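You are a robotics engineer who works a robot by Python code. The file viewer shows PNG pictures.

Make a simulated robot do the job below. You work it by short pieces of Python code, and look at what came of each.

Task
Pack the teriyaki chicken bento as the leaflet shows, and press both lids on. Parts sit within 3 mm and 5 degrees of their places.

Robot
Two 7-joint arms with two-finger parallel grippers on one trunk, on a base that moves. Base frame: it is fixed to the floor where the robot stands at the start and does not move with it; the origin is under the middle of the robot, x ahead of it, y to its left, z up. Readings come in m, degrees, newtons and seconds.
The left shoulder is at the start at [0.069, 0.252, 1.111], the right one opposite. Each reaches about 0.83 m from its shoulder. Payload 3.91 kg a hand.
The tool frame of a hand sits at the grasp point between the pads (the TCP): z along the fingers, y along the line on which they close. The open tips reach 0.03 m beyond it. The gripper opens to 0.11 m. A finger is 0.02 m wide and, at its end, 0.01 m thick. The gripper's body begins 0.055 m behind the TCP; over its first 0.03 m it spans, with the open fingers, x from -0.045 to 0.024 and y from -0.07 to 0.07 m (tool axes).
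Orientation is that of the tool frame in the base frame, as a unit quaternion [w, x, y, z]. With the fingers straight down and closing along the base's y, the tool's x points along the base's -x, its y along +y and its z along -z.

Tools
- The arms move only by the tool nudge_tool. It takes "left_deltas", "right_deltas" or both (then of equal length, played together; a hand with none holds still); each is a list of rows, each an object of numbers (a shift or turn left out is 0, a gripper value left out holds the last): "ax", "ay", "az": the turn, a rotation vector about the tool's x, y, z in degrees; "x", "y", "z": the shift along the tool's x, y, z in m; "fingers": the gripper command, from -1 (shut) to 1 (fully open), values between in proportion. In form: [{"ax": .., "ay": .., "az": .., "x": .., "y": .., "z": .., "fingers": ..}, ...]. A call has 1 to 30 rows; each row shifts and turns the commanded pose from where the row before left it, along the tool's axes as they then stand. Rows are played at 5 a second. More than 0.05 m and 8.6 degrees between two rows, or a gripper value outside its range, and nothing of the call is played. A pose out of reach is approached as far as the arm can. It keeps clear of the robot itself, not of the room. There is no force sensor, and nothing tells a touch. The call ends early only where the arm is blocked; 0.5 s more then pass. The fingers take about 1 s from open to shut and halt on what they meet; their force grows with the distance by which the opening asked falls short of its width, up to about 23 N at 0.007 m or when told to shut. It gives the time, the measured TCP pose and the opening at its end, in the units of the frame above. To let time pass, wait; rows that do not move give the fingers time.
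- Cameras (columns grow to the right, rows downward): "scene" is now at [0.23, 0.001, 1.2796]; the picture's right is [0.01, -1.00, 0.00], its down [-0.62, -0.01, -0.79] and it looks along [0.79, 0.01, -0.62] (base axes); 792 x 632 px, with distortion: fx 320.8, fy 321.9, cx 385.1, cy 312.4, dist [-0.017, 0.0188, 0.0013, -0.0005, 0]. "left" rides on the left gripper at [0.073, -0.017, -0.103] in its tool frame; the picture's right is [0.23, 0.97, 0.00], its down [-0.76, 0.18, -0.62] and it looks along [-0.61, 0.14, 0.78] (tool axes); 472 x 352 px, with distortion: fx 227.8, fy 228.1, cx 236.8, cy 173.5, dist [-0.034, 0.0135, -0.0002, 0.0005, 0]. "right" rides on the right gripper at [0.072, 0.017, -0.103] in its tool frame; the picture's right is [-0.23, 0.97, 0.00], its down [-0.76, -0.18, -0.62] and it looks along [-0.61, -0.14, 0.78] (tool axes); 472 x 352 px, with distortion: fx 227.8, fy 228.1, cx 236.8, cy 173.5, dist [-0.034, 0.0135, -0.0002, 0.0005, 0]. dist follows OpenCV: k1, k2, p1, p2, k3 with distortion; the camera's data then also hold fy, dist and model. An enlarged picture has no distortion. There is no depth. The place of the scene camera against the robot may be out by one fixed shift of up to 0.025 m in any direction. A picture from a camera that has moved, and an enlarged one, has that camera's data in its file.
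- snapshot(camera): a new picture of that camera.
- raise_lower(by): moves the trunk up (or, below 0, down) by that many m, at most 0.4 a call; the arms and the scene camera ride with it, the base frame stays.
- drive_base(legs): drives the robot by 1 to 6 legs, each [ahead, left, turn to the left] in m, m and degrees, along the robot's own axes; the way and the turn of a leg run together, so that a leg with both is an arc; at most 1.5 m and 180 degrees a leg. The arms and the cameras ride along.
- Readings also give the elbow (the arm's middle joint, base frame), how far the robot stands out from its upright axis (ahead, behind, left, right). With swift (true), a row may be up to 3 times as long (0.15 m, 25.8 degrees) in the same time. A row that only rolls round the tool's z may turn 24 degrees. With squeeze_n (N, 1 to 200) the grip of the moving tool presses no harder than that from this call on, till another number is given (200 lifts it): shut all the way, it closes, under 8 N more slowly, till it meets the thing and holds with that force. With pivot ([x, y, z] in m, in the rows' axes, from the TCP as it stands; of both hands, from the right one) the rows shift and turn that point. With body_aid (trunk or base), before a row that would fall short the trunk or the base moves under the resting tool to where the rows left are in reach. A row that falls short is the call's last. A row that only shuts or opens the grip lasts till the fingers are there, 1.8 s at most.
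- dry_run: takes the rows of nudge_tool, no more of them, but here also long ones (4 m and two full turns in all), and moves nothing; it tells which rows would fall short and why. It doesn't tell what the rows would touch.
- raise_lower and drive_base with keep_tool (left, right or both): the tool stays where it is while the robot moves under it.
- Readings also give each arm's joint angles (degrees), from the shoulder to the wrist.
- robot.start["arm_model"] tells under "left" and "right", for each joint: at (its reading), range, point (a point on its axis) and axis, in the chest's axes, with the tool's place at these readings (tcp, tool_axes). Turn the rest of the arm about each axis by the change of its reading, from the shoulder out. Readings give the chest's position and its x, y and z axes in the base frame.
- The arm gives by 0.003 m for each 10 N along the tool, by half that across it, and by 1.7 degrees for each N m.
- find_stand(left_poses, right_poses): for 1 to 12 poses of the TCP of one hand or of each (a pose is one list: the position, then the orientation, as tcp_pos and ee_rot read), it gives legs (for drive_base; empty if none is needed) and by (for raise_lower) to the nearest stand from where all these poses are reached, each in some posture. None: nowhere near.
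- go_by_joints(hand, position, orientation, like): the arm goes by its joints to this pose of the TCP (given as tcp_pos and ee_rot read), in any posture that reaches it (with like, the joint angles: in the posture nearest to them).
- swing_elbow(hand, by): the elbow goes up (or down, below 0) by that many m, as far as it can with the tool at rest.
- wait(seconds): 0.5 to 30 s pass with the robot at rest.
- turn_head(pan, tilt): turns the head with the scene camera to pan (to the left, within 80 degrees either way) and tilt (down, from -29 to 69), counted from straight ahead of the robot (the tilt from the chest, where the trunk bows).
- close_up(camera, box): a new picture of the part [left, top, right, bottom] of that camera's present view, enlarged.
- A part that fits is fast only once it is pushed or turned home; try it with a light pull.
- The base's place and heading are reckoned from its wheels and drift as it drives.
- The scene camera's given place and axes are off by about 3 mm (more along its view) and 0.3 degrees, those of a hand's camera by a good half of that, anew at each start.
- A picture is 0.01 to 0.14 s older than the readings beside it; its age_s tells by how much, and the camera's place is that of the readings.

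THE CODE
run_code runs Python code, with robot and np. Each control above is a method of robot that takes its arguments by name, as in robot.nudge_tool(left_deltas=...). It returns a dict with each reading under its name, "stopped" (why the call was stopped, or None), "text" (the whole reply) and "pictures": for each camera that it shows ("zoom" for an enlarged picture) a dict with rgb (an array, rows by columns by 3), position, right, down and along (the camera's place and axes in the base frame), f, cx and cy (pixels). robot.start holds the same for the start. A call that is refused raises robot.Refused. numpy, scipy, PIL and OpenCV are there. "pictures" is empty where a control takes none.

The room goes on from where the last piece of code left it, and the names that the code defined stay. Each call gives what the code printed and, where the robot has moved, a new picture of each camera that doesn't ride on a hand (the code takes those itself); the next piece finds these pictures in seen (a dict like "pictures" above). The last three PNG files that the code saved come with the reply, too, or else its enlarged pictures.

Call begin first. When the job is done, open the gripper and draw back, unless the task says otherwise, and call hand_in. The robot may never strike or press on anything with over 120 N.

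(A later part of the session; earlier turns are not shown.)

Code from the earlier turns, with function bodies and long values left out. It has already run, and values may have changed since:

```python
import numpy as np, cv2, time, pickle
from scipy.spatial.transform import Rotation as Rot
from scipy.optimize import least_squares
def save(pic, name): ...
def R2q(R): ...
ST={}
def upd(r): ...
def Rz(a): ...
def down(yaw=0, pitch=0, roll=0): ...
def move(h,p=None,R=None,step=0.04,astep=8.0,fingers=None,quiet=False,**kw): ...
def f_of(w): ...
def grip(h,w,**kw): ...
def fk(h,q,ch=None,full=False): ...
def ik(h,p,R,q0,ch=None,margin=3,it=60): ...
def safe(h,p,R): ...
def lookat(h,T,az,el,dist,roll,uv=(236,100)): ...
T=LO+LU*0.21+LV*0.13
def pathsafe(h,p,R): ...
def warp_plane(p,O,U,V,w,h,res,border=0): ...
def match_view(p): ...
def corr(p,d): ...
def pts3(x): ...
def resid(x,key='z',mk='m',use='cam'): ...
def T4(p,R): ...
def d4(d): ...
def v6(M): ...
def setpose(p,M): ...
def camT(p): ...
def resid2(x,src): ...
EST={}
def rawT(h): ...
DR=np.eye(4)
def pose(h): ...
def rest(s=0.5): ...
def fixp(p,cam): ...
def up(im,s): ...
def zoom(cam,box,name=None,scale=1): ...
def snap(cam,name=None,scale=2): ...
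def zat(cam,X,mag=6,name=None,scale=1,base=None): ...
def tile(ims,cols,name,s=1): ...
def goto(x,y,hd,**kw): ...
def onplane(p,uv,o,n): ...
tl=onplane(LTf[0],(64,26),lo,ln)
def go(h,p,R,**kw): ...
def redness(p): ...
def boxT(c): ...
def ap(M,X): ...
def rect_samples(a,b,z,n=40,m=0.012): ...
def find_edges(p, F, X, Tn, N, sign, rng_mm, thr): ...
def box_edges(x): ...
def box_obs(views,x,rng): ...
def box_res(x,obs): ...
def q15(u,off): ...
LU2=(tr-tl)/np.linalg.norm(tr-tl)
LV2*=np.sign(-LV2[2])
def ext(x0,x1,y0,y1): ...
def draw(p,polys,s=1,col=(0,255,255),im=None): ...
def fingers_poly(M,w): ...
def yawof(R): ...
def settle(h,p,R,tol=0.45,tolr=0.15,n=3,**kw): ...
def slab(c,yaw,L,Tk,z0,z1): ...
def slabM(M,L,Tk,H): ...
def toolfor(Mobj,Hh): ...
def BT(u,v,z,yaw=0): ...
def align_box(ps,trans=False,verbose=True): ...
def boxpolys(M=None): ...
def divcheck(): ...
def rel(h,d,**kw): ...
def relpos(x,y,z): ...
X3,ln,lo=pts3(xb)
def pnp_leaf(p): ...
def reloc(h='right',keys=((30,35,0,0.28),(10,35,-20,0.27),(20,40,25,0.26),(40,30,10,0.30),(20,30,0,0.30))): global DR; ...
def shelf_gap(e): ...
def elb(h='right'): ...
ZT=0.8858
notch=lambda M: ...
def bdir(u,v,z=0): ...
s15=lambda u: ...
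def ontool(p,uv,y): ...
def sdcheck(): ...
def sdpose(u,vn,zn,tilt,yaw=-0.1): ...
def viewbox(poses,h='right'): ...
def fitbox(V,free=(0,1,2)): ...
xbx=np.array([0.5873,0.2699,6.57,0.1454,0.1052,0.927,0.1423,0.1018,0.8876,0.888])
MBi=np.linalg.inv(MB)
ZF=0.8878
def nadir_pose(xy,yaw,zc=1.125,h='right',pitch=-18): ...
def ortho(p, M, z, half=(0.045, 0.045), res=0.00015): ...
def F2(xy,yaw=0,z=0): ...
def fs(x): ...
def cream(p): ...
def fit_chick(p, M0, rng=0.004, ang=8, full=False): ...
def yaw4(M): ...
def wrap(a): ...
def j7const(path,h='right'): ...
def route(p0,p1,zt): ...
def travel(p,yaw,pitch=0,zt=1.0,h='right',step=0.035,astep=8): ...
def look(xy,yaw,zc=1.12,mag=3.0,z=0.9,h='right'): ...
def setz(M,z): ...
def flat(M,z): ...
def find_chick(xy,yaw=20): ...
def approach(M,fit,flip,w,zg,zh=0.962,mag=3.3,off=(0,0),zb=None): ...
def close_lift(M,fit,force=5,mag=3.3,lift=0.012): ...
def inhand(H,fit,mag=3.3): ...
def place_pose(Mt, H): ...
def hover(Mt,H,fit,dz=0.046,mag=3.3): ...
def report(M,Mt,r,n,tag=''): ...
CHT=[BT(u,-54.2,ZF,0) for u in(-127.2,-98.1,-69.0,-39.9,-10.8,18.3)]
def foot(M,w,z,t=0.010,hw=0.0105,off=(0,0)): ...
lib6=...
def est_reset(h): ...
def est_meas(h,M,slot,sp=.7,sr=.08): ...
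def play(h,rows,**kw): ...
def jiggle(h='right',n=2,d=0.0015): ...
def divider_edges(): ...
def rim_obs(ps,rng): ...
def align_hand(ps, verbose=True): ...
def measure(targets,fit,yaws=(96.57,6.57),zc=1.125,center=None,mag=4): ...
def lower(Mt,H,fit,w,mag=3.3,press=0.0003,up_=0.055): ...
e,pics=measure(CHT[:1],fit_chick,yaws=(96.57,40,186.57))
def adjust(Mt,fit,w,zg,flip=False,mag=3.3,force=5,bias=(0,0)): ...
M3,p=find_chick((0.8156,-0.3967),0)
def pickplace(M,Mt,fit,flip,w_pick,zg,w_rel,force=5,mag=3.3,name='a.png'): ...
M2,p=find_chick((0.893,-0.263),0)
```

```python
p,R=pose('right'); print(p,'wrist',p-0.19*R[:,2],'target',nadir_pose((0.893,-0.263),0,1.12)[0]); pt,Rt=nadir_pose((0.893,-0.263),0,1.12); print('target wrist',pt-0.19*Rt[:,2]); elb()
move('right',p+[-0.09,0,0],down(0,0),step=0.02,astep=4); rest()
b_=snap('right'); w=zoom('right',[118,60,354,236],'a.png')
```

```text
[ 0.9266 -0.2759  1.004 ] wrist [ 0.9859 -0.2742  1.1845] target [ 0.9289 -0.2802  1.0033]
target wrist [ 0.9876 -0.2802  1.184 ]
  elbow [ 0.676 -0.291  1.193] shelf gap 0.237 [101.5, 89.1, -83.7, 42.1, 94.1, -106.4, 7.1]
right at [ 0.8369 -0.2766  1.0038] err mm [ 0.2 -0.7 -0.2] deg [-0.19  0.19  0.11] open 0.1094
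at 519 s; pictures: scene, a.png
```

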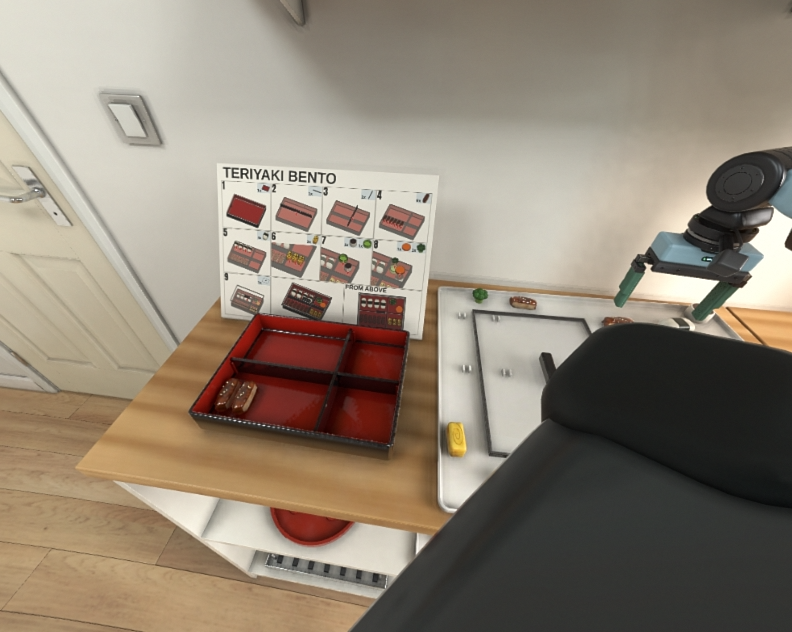

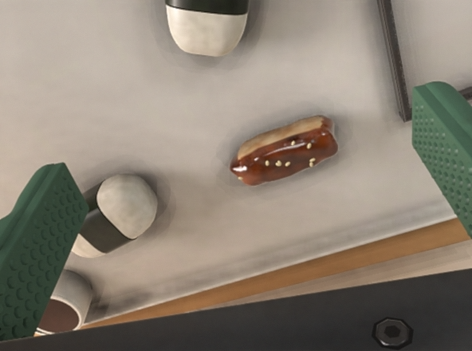

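```python
lib7=r'''
def spheres(h,w):
    cy=0.017 if h=='right' else -0.017
    S=[(0,0,-.19,.056),(0,0,-.14,.05),(.078,cy,-.11,.033)]+[(x,y,z,.005) for x in(-.045,.024) for y in(-.072,.072) for z in(-.06,-.11)]+[(0,s*(w/2+.008),z,.014) for s in(1,-1) for z in(.02,-.02,-.05)]
    return np.array(S)
def clearance(h,M,w=None):
    S=spheres(h,ST[h+'_opening'] if w is None else w); X=ap(M,S[:,:3]); r=S[:,3]
    wall=(1.028-0.1355*(X[:,1]+0.274)-X[:,0])*0.991-r
    sh=np.array([shelf_gap(x) for x in X])-r
    a=(X-tl)@LU2; b=(X-tl)@LV2; c=(X-tl)@(ln*np.sign(-ln[0]))
    lf_=np.sqrt(np.maximum(0,np.maximum(-a,a-0.421))**2+np.maximum(0,np.maximum(-b,b-0.30))**2+np.maximum(c,0)**2)-r
    k=np.argmin([wall.min(),sh.min(),lf_.min()]); return [wall.min(),sh.min(),lf_.min()][k],['wall','shelf','leaflet'][k]
def check_rows(h,rows):
    M=DR@EST[h]['T']; c0=clearance(h,M)[0]
    for w in rows:
        M=M@d4(np.array([w.get(k,0) for k in('x','y','z')]+[np.radians(w.get(k,0)) for k in('ax','ay','az')]))
        c,what=clearance(h,M)
        if c<0.012 and c<c0-1e-4: raise RuntimeError(f'clearance {c:.3f} to {what} at {M[:3,3]}')
if '_play0' not in globals() or play.__name__=='play': _play0=play
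def play_checked(h,rows,**kw):
    check_rows(h,rows); return _play0(h,rows,**kw)
play=play_checked
def peek(xy,yaw,z=0.99,mag=2.5,back=0.03):
    p=np.array([xy[0],xy[1],z])+Rz(yaw)@[back,0,0]; travel(p,yaw,zt=0.995); rest(); return zat('right',[xy[0],xy[1],0.9],mag)
def find_chick(xy,yaw=20):
    p=peek(xy,yaw); M,r,n=fit_chick(p,F2(xy,0,ZT),0.022,180); print('chick',M[:2,3],round(yaw4(M),1),round(r,2),n)
    if r>0.4: raise RuntimeError('no fit')
    return M,p
'''
open('/workdir/lib7.py','w').write(lib7); exec(lib7)
print(clearance('right',T4(pt,Rt)),clearance('right',T4(*pose('right'))))
M2,r,n=fit_chick(w,F2((0.893,-0.263),0,ZT),0.022,180); print(M2[:2,3],yaw4(M2),r,n)
for fl in(0,180): print(fl,clearance('right',T4([*M2[:2,3],0.92],down(yaw4(M2)+fl)),0.065))
save(draw(w,foot(M2,0.065,0.892)),'a.png')
```

```text
(np.float64(-0.01515429804454261), 'wall') (np.float64(0.12991460429805338), 'wall')
[ 0.8846 -0.2623] 9.032291361840333 0.08730059575546334 8
0 (np.float64(0.08452004382058476), 'wall')
180 (np.float64(0.029145865155897108), 'wall')
at 519 s; pictures: a.png
```

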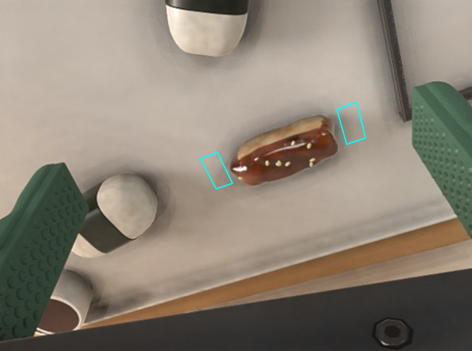

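```python
pickplace(M2,CHT[2],fit_chick,True,0.065,0.920,0.064); print(ST['right_joint angles'])
grip('right',0.11); M1,p=find_chick((0.89,-0.07),10); save(draw(p,foot(M1,0.065,0.892)),'b.png')
for fl in(0,180): print(fl,clearance('right',T4([*M1[:2,3],0.92],down(yaw4(M1)+fl)),0.065))
```

```text
hover [ 0.8842 -0.2627] 8.9 0.08 8
 low [ 0.6  0.4 34.1] -179.9 0.11 8 [99.0, 107.7, -97.8, 81.7, 96.5, -72.0, 19.5]
 closed 0.057 [-0.3  0.1 34.1] -179.9 0.12 8
 held 0.057 [-0.3  0.1 34.1] -179.9 0.1 8
 held 0.057 [-0.4  0.2 34.1] 179.9 0.15 8
  settled right [0.5253 0.3326 0.9679] [ 0. -0.  0.] [-0. -0.  0.] open 0.057
 held 0.057 [-0.3  0.3 34.1] 179.8 0.17 8
  released du,dv [ 0.2 -0.4] dyaw -0.2 rms 0.18 8 open 0.064
  after du,dv [-0.4 -0.2] dyaw -0.4 rms 0.12 8 open 0.064
[104.9, 26.6, -86.9, 92.1, 85.4, -90.8, -155.1]
chick [ 0.8967 -0.0777] 178.6 0.07 8
0 (np.float64(-0.0035208759833300664), 'wall')
180 (np.float64(0.04288217313961798), 'wall')
at 563 s; pictures: scene, a.png, b.png
```

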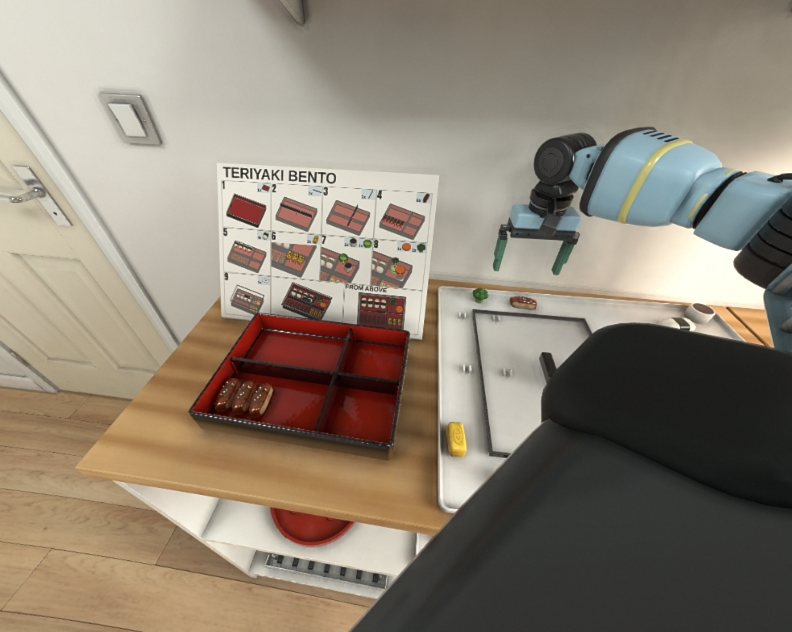

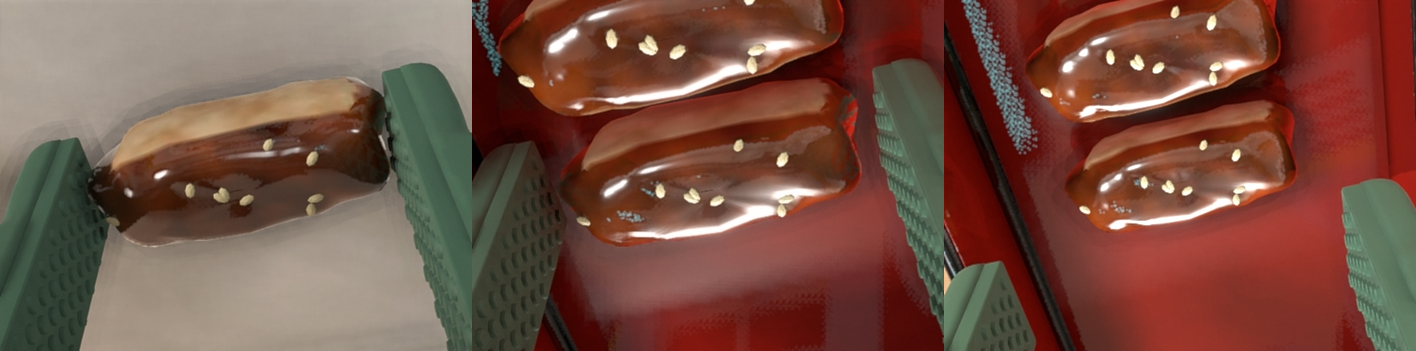

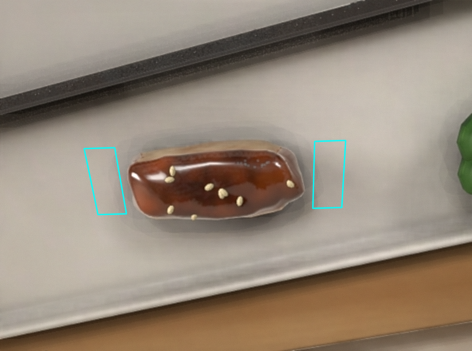

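```python
pickplace(M1,CHT[3],fit_chick,False,0.065,0.920,0.064); print(ST['right_joint angles'])
grip('right',0.11); M6,p6=find_chick((0.655,-0.47),-10); print(ST['right_joint angles'])
M5,p5=find_chick((0.615,-0.315),-10); print(ST['right_joint angles'])
tile([draw(p6,foot(M6,0.065,0.892)),draw(p5,foot(M5,0.065,0.892))],2,'b.png')
```

```text
hover [ 0.8972 -0.0777] 178.6 0.06 8
 low [ 0.1  0.4 33.9] 0.1 0.08 8 [83.9, 87.9, -77.0, 82.1, 90.8, -76.4, 51.3]
 closed 0.057 [ 0.   0.1 33.9] -0.0 0.07 8
 held 0.057 [ 0.1  0.1 33.9] -0.1 0.09 8
 held 0.057 [ 0.1  0.3 33.9] 0.0 0.06 8
  settled right [0.529  0.3035 0.9674] [-0.1 -0.  -0.3] [ 0.03 -0.04  0.04] open 0.057
 held 0.057 [-0.   0.2 33.9] -0.1 0.09 8
  released du,dv [ 0.5 -0.1] dyaw 0.1 rms 0.06 8 open 0.0644
  after du,dv [ 0.1 -0.7] dyaw 0.3 rms 0.14 8 open 0.0644
[99.2, 30.8, -79.4, 99.4, 81.0, -96.1, 26.4]
chick [ 0.6472 -0.4719] -29.4 0.09 8
[61.4, 145.6, -106.2, 101.1, 134.1, -45.4, -3.6]
Traceback (most recent call last):
  File "code91", line 4, in <module>
    M5,p5=find_chick((0.615,-0.315),-10); print(ST['right_joint angles'])
          ~~~~~~~~~~^^^^^^^^^^^^^^^^^^^^
RuntimeError: travel: right hand would fall short: row 4, 5, 6 (row 4: joint 2, 5 at its end (1 is at the shoulder); short by 0.009 m and 0.0 degrees; another posture of the arm reaches the last pose; with body_aid the robot looks for a place from which the rows are in reach) predicted J7 -10
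at 599 s; pictures: scene, a.png
```

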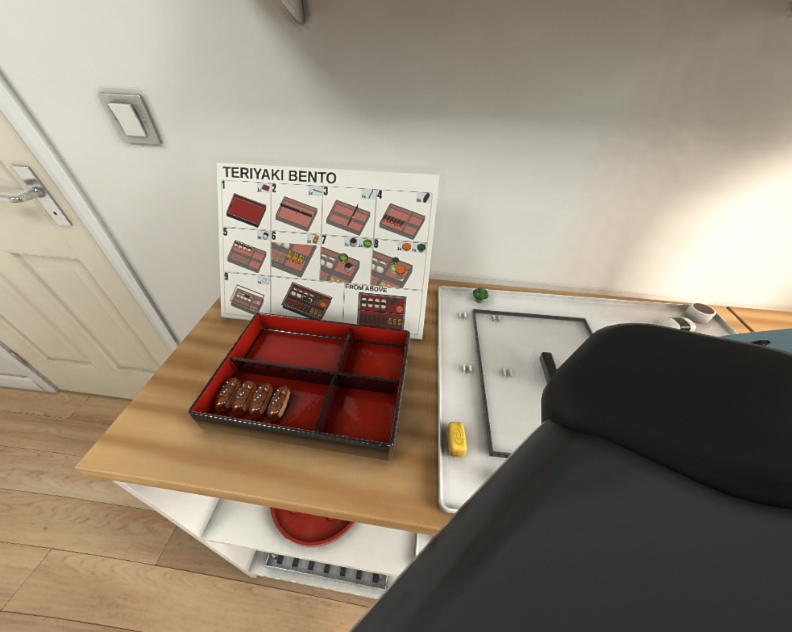

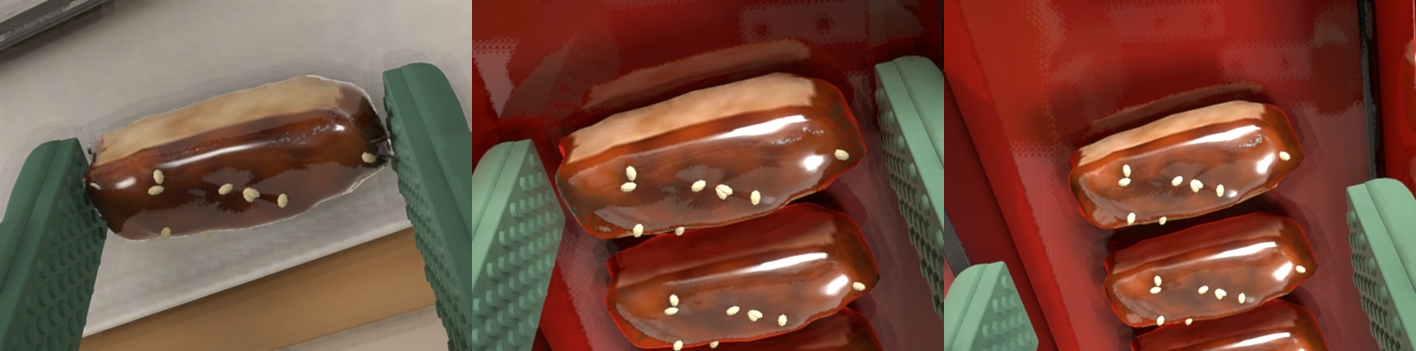

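```python
go('right',(0.76,-0.36,1.02),down(10),quiet=True); elb(); go('right',(0.74,-0.15,1.03),down(30),quiet=True); elb(); go('right',(0.66,0.03,1.04),down(50),quiet=True); elb()
def wgoto(x,y,hd,**kw):
    q=ap(np.linalg.inv(DR),[x,y,0]); return goto(q[0],q[1],hd-yaw4(DR),**kw)
wgoto(0.12,0.0,56); wgoto(0.12,0.0,35); wgoto(0.147,0.0,35)
r=upd(robot.turn_head(pan=-25,tilt=42)); rest()
lib8=r'''
def reloc(h='right',keys=((25,32,0,0.26),(15,30,-15,0.27),(35,30,10,0.27))):
    global DR
    Ds=[]
    for key in keys:
        p,R=lookat(h,T-[0,0,0.035],key[0],key[1],key[3],key[2])
        if not pathsafe(h,p,R): print('unsafe',key);continue
        if not go(h,p,R,quiet=True): continue
        snap(h); jiggle(h,1); z=zoom(h,[110,5,362,193]); Mtrue,n,r=pnp_leaf(z)
        D=Mtrue@np.linalg.inv(camT(z)); tp=z['tcp'][:3,3]
        rv=Rot.from_matrix(D[:3,:3]).as_rotvec(); Ds.append((tp,ap(D,tp)-tp,rv))
        print(key,n,round(r,2),np.round(Ds[-1][1]*1000,1),np.round(np.degrees(rv),2),'elbow gap',round(shelf_gap(ap(DR,ST[h+'_elbow'])),2))
    tp,dp,rv=[np.mean([d[i] for d in Ds],0) for i in range(3)]
    Rr=Rz(np.degrees(rv[2])); D=T4(tp+dp*[1,1,0]-Rr@tp,Rr); DR=D@DR
    print('mean',np.round(dp*1000,2),np.round(np.degrees(rv),3),'DR',v6(DR)); save(z['rgb'][::2,::2],'c.png')
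'''
open('/workdir/lib8.py','w').write(lib8); exec(lib8)
print([ (np.round(lookat('right',T-[0,0,0.035],k[0],k[1],k[3],k[2])[0],3),safe('right',*lookat('right',T-[0,0,0.035],k[0],k[1],k[3],k[2]))) for k in((25,32,0,0.26),(15,30,-15,0.27),(35,30,10,0.27))])
reloc()
```

```text
elbow [ 0.511 -0.37   1.392] shelf gap 0.224 [52.9, 140.1, -85.2, 105.0, 131.0, -49.8, -2.9]
  elbow [ 0.562 -0.313  1.412] shelf gap 0.164 [37.6, 136.1, -52.0, 123.3, 121.2, -48.6, 18.9]
  elbow [ 0.629 -0.226  1.398] shelf gap 0.09 [11.9, 130.6, -5.1, 130.6, 115.3, -54.6, 39.1]
base [0.1217, 0.0055, 55.1] None
base [0.1195, -0.0009, 34.8] None
base [0.1465, -0.0006, 34.0] None
[(array([0.679, 0.288, 1.082]), np.True_), (array([0.659, 0.309, 1.083]), np.True_), (array([0.681, 0.262, 1.083]), np.False_)]
DRY: right hand would fall short: row 9, 10, 11 (row 9: joint 2 at its end (1 is at the shoulder); short by 0.021 m and 2.0 degrees; another posture of the arm reaches the last pose; with body_aid the robot looks for a place from which the rows are in reach)
DRY: right hand would fall short: row 8, 9, 10, 11 (row 8: joint 2 at its end (1 is at the shoulder); short by 0.033 m and 3.0 degrees; another posture of the arm reaches the last pose; with body_aid the robot looks for a place from which the rows are in reach)
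unsafe (35, 30, 10, 0.27)
numpy/_core/fromnumeric.py:3860: RuntimeWarning: Mean of empty slice.
  return _methods._mean(a, axis=axis, dtype=dtype,
numpy/_core/_methods.py:144: RuntimeWarning: invalid value encountered in scalar divide
  ret = ret.dtype.type(ret / rcount)
Traceback (most recent call last):
  File "code92", line 25, in <module>
    reloc()
    ~~~~~^^
IndexError: invalid index to scalar variable.
at 611 s; pictures: scene
```

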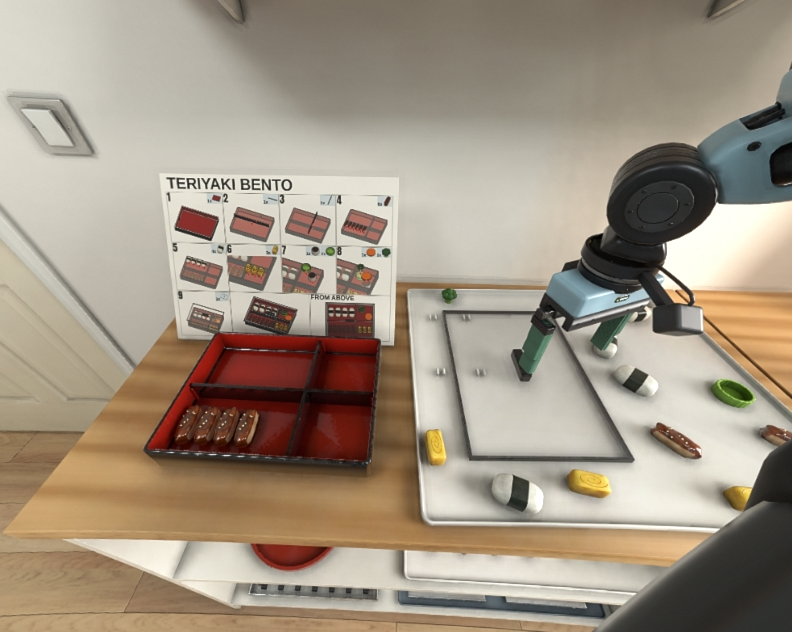

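```python
elb(); print(pose('right')[0])
r=upd(robot.swing_elbow(hand='right',by=-0.2)); print(r['stopped']); est_reset('right'); elb(); print(pose('right')[0])
```

```text
elbow [ 0.526 -0.36   1.4  ] shelf gap 0.208 [12.2, 130.4, -5.5, 130.6, 115.3, -54.4, 39.0]
[ 0.646  -0.128   1.0406]
None
  elbow [ 0.561 -0.422  1.203] shelf gap 0.286 [-17.8, 94.5, 48.8, 131.2, 98.5, -94.3, 50.3]
[ 0.6456 -0.1275  1.0394]
at 614 s; pictures: scene
```

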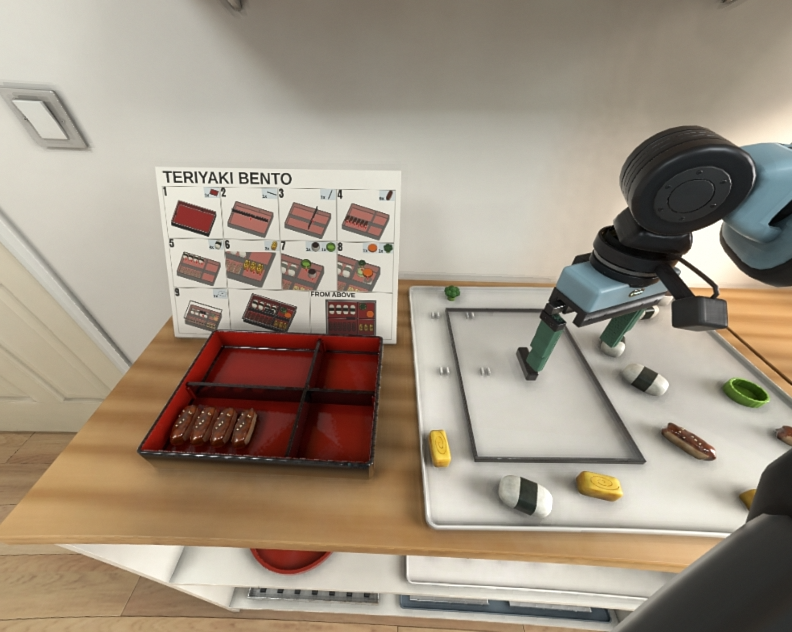

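```python
q0=np.array(ST['right_joint angles']); Di=np.linalg.inv(DR); p,R=pose('right'); pr,Rr_=ap(Di,p),Di[:3,:3]@R
q1,e=ik('right',pr,Rr_,[125,85,-95,131,95,-92,50]); print(q1,e)
for s in np.linspace(0,1,9):
    pp,RR,pts,_=fk('right',q0+(q1-q0)*s,None,True); print(np.round(pp,3),np.round(pts[3],3),np.round(clearance('right',DR@T4(pp,RR))[0],3))
r=upd(robot.go_by_joints(hand='right',position=[float(x) for x in pr],orientation=[float(x) for x in R2q(Rr_)],like=[float(x) for x in q1])); print(r['stopped']); est_reset('right'); elb()
```

```text
[126.5056  86.4044 -93.9447 131.1025  97.5533 -97.1141  50.7849] 5.817993027018732e-06
[ 0.644 -0.134  1.038] [ 0.556 -0.428  1.202] 0.148
[ 0.646 -0.143  1.039] [ 0.549 -0.434  1.201] 0.148
[ 0.646 -0.149  1.038] [ 0.544 -0.439  1.197] 0.149
[ 0.645 -0.15   1.036] [ 0.542 -0.441  1.191] 0.15
[ 0.644 -0.149  1.035] [ 0.543 -0.44   1.185] 0.152
[ 0.644 -0.144  1.034] [ 0.546 -0.438  1.181] 0.153
[ 0.643 -0.139  1.034] [ 0.55  -0.434  1.179] 0.152
[ 0.643 -0.135  1.036] [ 0.555 -0.43   1.182] 0.151
[ 0.645 -0.133  1.039] [ 0.559 -0.426  1.188] 0.147
None
  elbow [ 0.563 -0.424  1.194] shelf gap 0.291 [-28.5, 94.0, 61.6, 131.2, 98.8, -96.0, 50.5]
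at 620 s; pictures: scene
```

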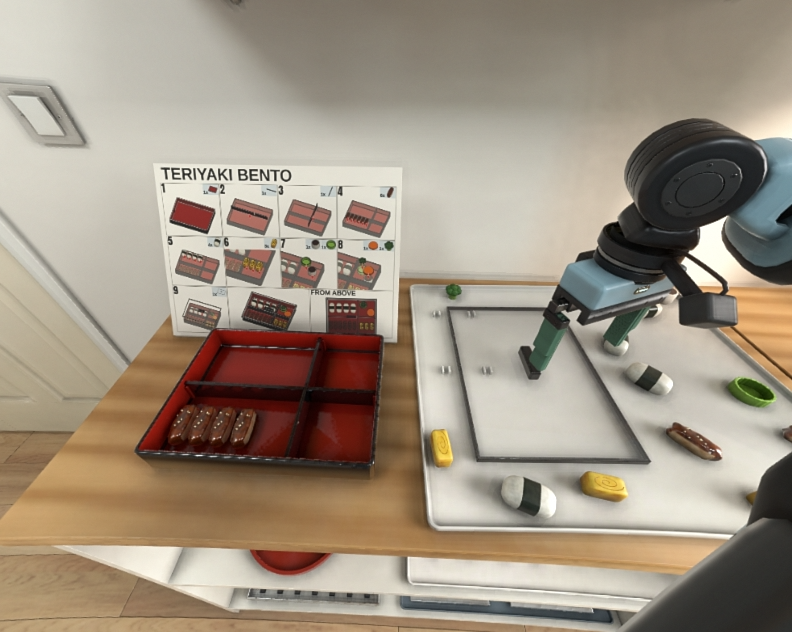

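```python
print(r['text'][:200])
q0=np.array(ST['right_joint angles']); pr,Rr_=ap(Di,[0.62,0.0,1.05]),Di[:3,:3]@down(30)
q1,e=ik('right',pr,Rr_,[125,65,-98,125,95,-88,60]); print(q1,e)
cs=[]
for s in np.linspace(0,1,9):
    pp,RR,pts,_=fk('right',q0+(q1-q0)*s,None,True); cs.append(clearance('right',DR@T4(pp,RR))[0]); print(np.round(pp,3),np.round(pts[3],3),np.round(cs[-1],3))
if min(cs)>0.05:
    r=upd(robot.go_by_joints(hand='right',position=[float(x) for x in pr],orientation=[float(x) for x in R2q(Rr_)],like=[float(x) for x in q1])); print(r['stopped']); est_reset('right'); elb()
```

```text
time_s: 619.9
left_tcp_pos: [0.2339, 0.4574, 1.0502]
left_ee_rot: [-0.001, -0.605, 0.796, -0.001]
left_opening: 0.1099
left_joint angles: [158.0, 77.5, -124.1, 136.7, -76.3, 90.4, -83.0]
left_elbow: [
[128.6999  62.0382 -95.6397 126.6736 100.8875 -92.2846  69.2054] 2.977639103899908e-05
[ 0.645 -0.133  1.041] [ 0.558 -0.427  1.195] 0.145
[ 0.646 -0.144  1.036] [ 0.545 -0.439  1.181] 0.15
[ 0.643 -0.139  1.026] [ 0.541 -0.442  1.158] 0.16
[ 0.638 -0.119  1.018] [ 0.548 -0.433  1.135] 0.17
[ 0.631 -0.089  1.015] [ 0.566 -0.414  1.119] 0.175
[ 0.623 -0.055  1.018] [ 0.59  -0.387  1.118] 0.173
[ 0.615 -0.025  1.025] [ 0.614 -0.358  1.136] 0.164
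[ 0.613 -0.007  1.036] [ 0.632 -0.331  1.172] 0.152
[ 0.621 -0.005  1.05 ] [ 0.637 -0.313  1.222] 0.14
None
  elbow [ 0.626 -0.306  1.286] shelf gap 0.171 [-27.8, 122.2, 56.7, 126.4, 107.2, -79.5, 65.7]
at 626 s; pictures: scene
```

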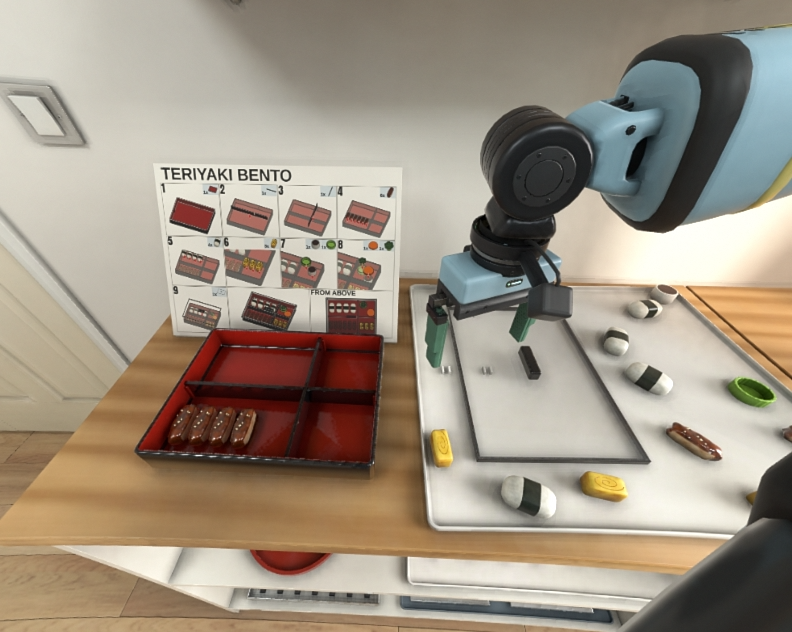

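```python
for p_ in[(0.66,-0.12,1.04),(0.68,-0.22,1.03),(0.67,-0.30,1.02),(0.64,-0.36,1.01)]:
    go('right',p_,down(10),quiet=True); elb()
    if ST['right_elbow'][2]<1.27 and ST['right_joint angles'][0]<70:
        r=upd(robot.swing_elbow(hand='right',by=float(1.31-ST['right_elbow'][2]))); est_reset('right'); elb()
```

```text
elbow [ 0.568 -0.413  1.217] shelf gap 0.269 [-18.4, 97.2, 47.3, 128.1, 98.3, -91.5, 68.0]
  elbow [ 0.553 -0.4    1.308] shelf gap 0.218 [11.0, 113.1, 8.4, 127.9, 106.1, -73.5, 64.2]
  elbow [ 0.495 -0.444  1.316] shelf gap 0.27 [39.9, 114.6, -30.1, 124.4, 104.8, -70.0, 46.1]
  elbow [ 0.442 -0.456  1.346] shelf gap 0.312 [49.8, 124.1, -50.4, 122.7, 108.4, -61.8, 30.2]
  elbow [ 0.398 -0.463  1.362] shelf gap 0.352 [55.9, 131.4, -64.8, 123.4, 109.7, -56.2, 18.7]
at 632 s; pictures: scene
```

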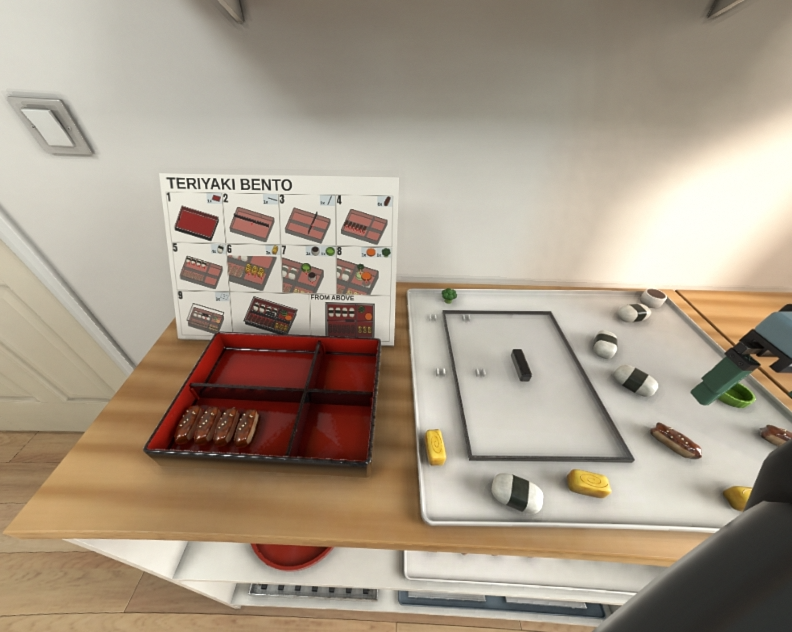

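```python
r=upd(robot.swing_elbow(hand='right',by=-0.19)); est_reset('right'); elb()
for p_ in[(0.68,-0.22,1.01),(0.66,-0.08,1.01),(0.62,0.08,1.02)]:
    go('right',p_,down(20),quiet=True); elb()
if ST['right_joint angles'][0]>80 and ST['right_joint angles'][1]<70: reloc(keys=((25,32,0,0.27),(15,30,-15,0.28),(30,32,10,0.29)))
```

```text
elbow [ 0.372 -0.516  1.171] shelf gap 0.456 [117.8, 122.8, -91.9, 123.4, 88.9, -95.5, 25.4]
  elbow [ 0.502 -0.468  1.184] shelf gap 0.343 [118.6, 99.0, -96.0, 124.3, 90.4, -92.7, 40.1]
  elbow [ 0.599 -0.382  1.202] shelf gap 0.262 [114.8, 76.5, -93.5, 126.1, 91.0, -90.1, 64.2]
  elbow [ 0.664 -0.225  1.215] shelf gap 0.216 [115.5, 47.1, -93.3, 115.8, 93.2, -88.7, 83.4]
(25, 32, 0, 0.27) 106 0.04 [ 0.2 -0.   0.3] [-0.01 -0.01 -0.08] elbow gap 0.18
(15, 30, -15, 0.28) 109 0.05 [ 0.1 -0.1  0.2] [ 0.   -0.04 -0.04] elbow gap 0.18
(30, 32, 10, 0.29) 114 0.04 [ 0.6  0.1 -0.7] [-0.01  0.04 -0.03] elbow gap 0.17
mean [ 0.27  0.02 -0.07] [-0.005 -0.002 -0.048] DR [-0.0008 -0.0017  0.      0.      0.      0.0114]
at 645 s; pictures: scene, c.png
```

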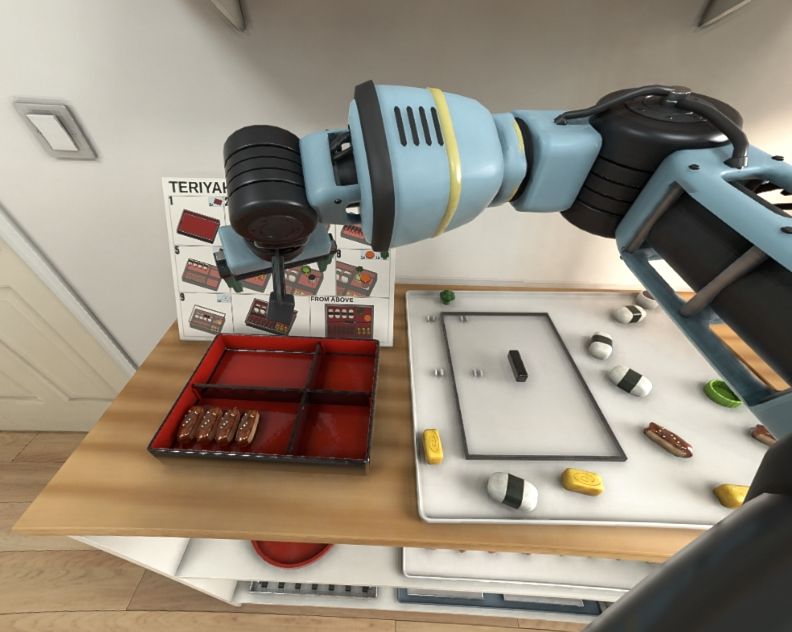

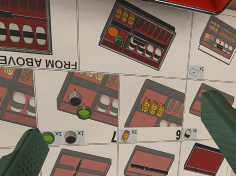

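```python
go('right',(0.60,0.18,1.04),down(25),quiet=True)
M6,p6=find_chick((0.647,-0.472),60); elb()
M5,p5=find_chick((0.61,-0.315),30); elb()
tile([draw(p6,foot(M6,0.065,0.892)),draw(p5,foot(M5,0.065,0.892))],2,'b.png'); print(j7const([np.array([*M5[:2,3],0.95])]),j7const([np.array([0.68,-0.1,1]),CHT[5][:3,3]+[0,0,.05]]))
```

```text
chick [ 0.6453 -0.4725] -29.7 0.06 8
  elbow [ 0.36  -0.519  1.189] shelf gap 0.457 [112.1, 124.0, -94.6, 108.0, 87.7, -88.1, -41.4]
chick [ 0.6171 -0.3155] -42.3 0.06 8
  elbow [ 0.407 -0.509  1.188] shelf gap 0.417 [111.7, 116.3, -94.1, 129.4, 87.8, -88.5, 17.6]
45.75177886973867 114.08369286268493
at 655 s; pictures: scene, b.png
```

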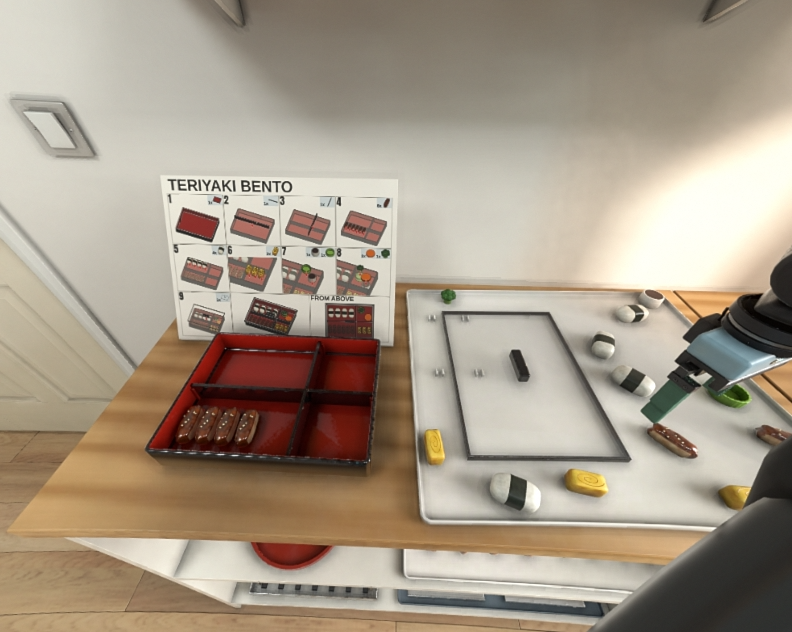

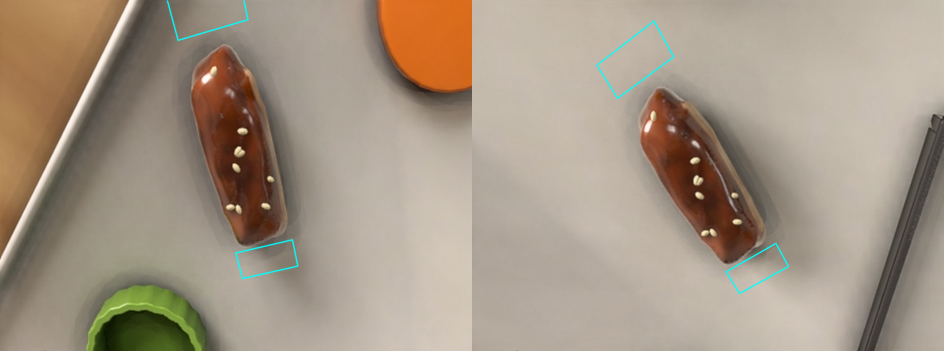

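```python
pickplace(M5,CHT[4],fit_chick,False,0.065,0.920,0.064); elb()
grip('right',0.11); p6=peek(M6[:2,3],150,z=0.98,back=0.0,mag=2.2); M6,r,n=fit_chick(p6,M6); save(draw(p6,foot(M6,0.063,0.892)),'b.png'); elb()
```

```text
hover [ 0.6166 -0.316 ] -42.4 0.09 8
 low [ 0.5  0.2 34.1] -0.1 0.11 8 [109.3, 119.0, -107.2, 129.6, 78.5, -76.1, -91.1]
 closed 0.0573 [ 0.6  0.5 34.1] -0.2 0.13 8
 held 0.0573 [ 0.6  0.5 34.1] -0.1 0.12 8
 held 0.0573 [ 0.7  0.4 34.1] -0.2 0.06 8
  settled right [0.5325 0.2754 0.9681] [-0.   0.3  0.3] [ 0.1   0.08 -0.02] open 0.0573
 held 0.0573 [ 0.4  0.2 34.1] -0.4 0.08 8
  released du,dv [-1.1  0.1] dyaw 0.2 rms 0.19 8 open 0.0639
  after du,dv [-0.9 -0.4] dyaw 0.1 rms 0.19 8 open 0.0639
  elbow [ 0.618 -0.02   1.19 ] shelf gap 0.245 [108.6, 10.7, -93.7, 88.2, 89.0, -85.8, 15.9]
  elbow [ 0.337 -0.515  1.189] shelf gap 0.476 [111.9, 127.8, -94.8, 106.9, 87.7, -87.0, -136.2]
at 694 s; pictures: scene, a.png, b.png
```

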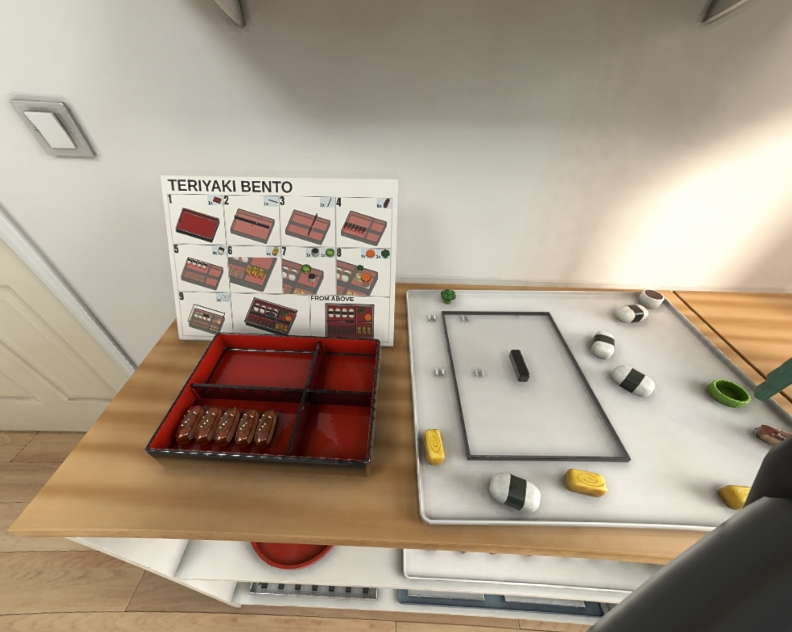

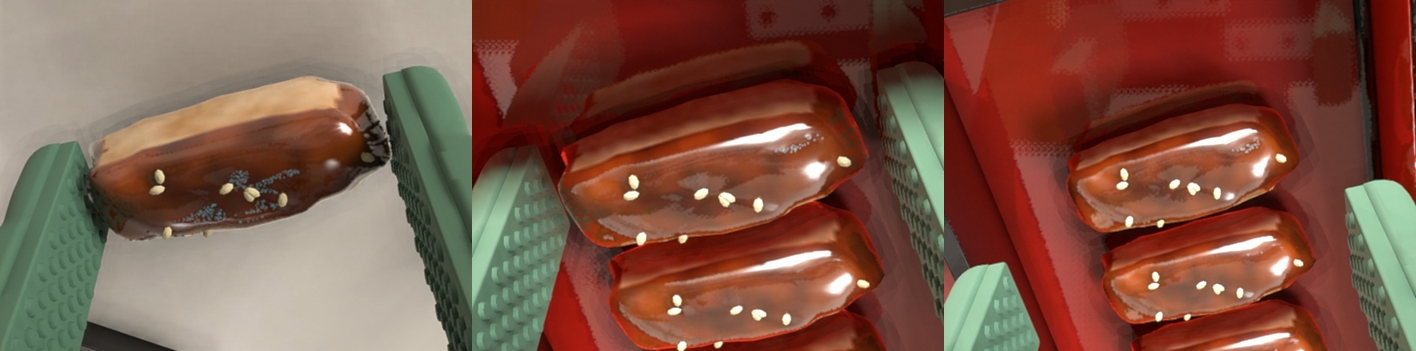

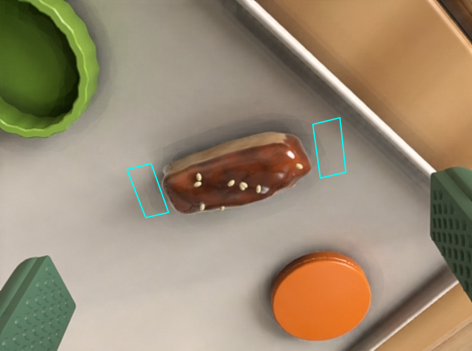

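```python
pickplace(M6,CHT[5],fit_chick,False,0.064,0.920,0.064); elb()
grip('right',0.11)
e1,pics=measure(CHT[:3],fit_chick,yaws=(96.57,186.57)); e2,pics2=measure(CHT[3:],fit_chick,yaws=(186.57,50)); print(np.round(e1+e2,1))
```

```text
hover [ 0.6459 -0.4728] -29.6 0.06 8
 low [ 0.2 -0.  34.4] -0.1 0.1 8 [113.7, 126.5, -106.3, 105.0, 84.1, -77.8, -136.4]
 closed 0.057 [ 0.3  0.5 34.4] -0.2 0.14 8
 held 0.057 [ 0.3  0.5 34.4] -0.2 0.11 8
 held 0.057 [ 0.4  0.4 34.4] -0.3 0.05 8
  settled right [0.5357 0.2461 0.9681] [-0.2  0.1 -0. ] [ 0.33 -0.21 -0.04] open 0.057
 held 0.057 [ 0.3  0.3 34.4] -0.4 0.11 8
  released du,dv [-0.7  0.1] dyaw -0.3 rms 0.14 8 open 0.064
  after du,dv [-0.2 -0.3] dyaw -0.1 rms 0.14 8 open 0.064
  elbow [ 0.631 -0.045  1.188] shelf gap 0.244 [108.9, 15.5, -93.9, 94.7, 88.9, -86.0, 17.7]
Traceback (most recent call last):
  File "code100", line 4, in <module>
    e1,pics=measure(CHT[:3],fit_chick,yaws=(96.57,186.57)); e2,pics2=measure(CHT[3:],fit_chick,yaws=(186.57,50)); print(np.round(e1+e2,1))
            ~~~~~~~^^^^^^^^^^^^^^^^^^^^^^^^^^^^^^^^^^^^^^^
RuntimeError: travel: right hand would fall short: row 5, 6 (row 5: the arm would meet the robot's body; short by 0.014 m and 2.0 degrees; no clear posture reaches the last pose from here; it does with the base 0.071 m ahead and 0.071 to the left; it does with the tool turned by [30.0, 3.0, 0.0] degrees about the base axes; with body_aid the robot looks for a place from which the rows are in reach) predicted J7 -4
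at 726 s; pictures: scene, a.png
```

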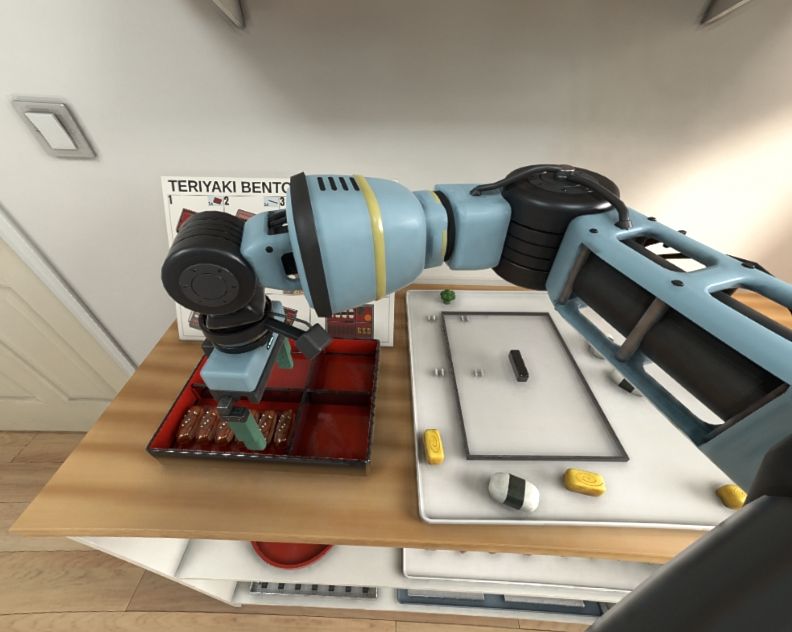

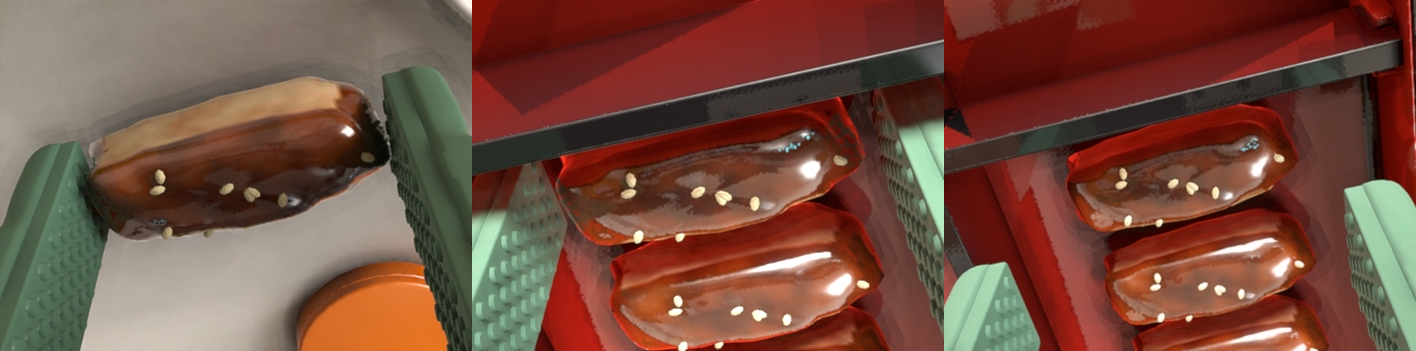

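```python
e1,pics=measure(CHT[:3],fit_chick,yaws=(-30,)); e2,pics2=measure(CHT[3:],fit_chick,yaws=(-30,30)); print(np.round(e1+e2,1))
RV=[]; rc=np.array([0.72,-0.30])
p=look(rc,-20,1.12,mag=2.5); save(ortho(p,F2(rc,-90),0.902,(0.06,0.06),0.0002),'a.png')
```

```text
yaw -30 # 0 by readings [ 0.4  0.5 -0.2] by box edges [ 0.1  0.4 -0.2] rms 0.19 8 83
 yaw -30 # 1 by readings [ 0.   0.2 -0.3] by box edges [-0.4  0.2 -0.3] rms 0.18 8 83
 yaw -30 # 2 by readings [-0.3 -0.2 -0.3] by box edges [-0.7 -0.2 -0.3] rms 0.14 8 83
 yaw -30 # 0 by readings [-0.2 -0.8  0. ] by box edges [ 0.1 -0.9  0. ] rms 0.13 8 84
 yaw -30 # 1 by readings [-1.2 -0.6  0.1] by box edges [-0.9 -0.7  0.1] rms 0.15 8 84
 yaw -30 # 2 by readings [-0.9  0.1  0.1] by box edges [-0.7 -0.   0. ] rms 0.21 8 84
 yaw 30 # 0 by readings [ 0.2 -1.5  0.2] by box edges [ 0.1 -1.3  0.2] rms 0.12 8 148
 yaw 30 # 1 by readings [-1.  -1.1  0.3] by box edges [-1.1 -0.9  0.3] rms 0.2 8 148
 yaw 30 # 2 by readings [-0.7 -0.6 -0.1] by box edges [-0.7 -0.4 -0.1] rms 0.14 8 148
[[ 0.1  0.4 -0.2]
 [-0.4  0.2 -0.3]
 [-0.7 -0.2 -0.3]
 [ 0.1 -1.1  0.1]
 [-1.  -0.8  0.2]
 [-0.7 -0.2 -0. ]]
  (pose jump 5.1 mm)
at 742 s; pictures: scene, a.png
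```

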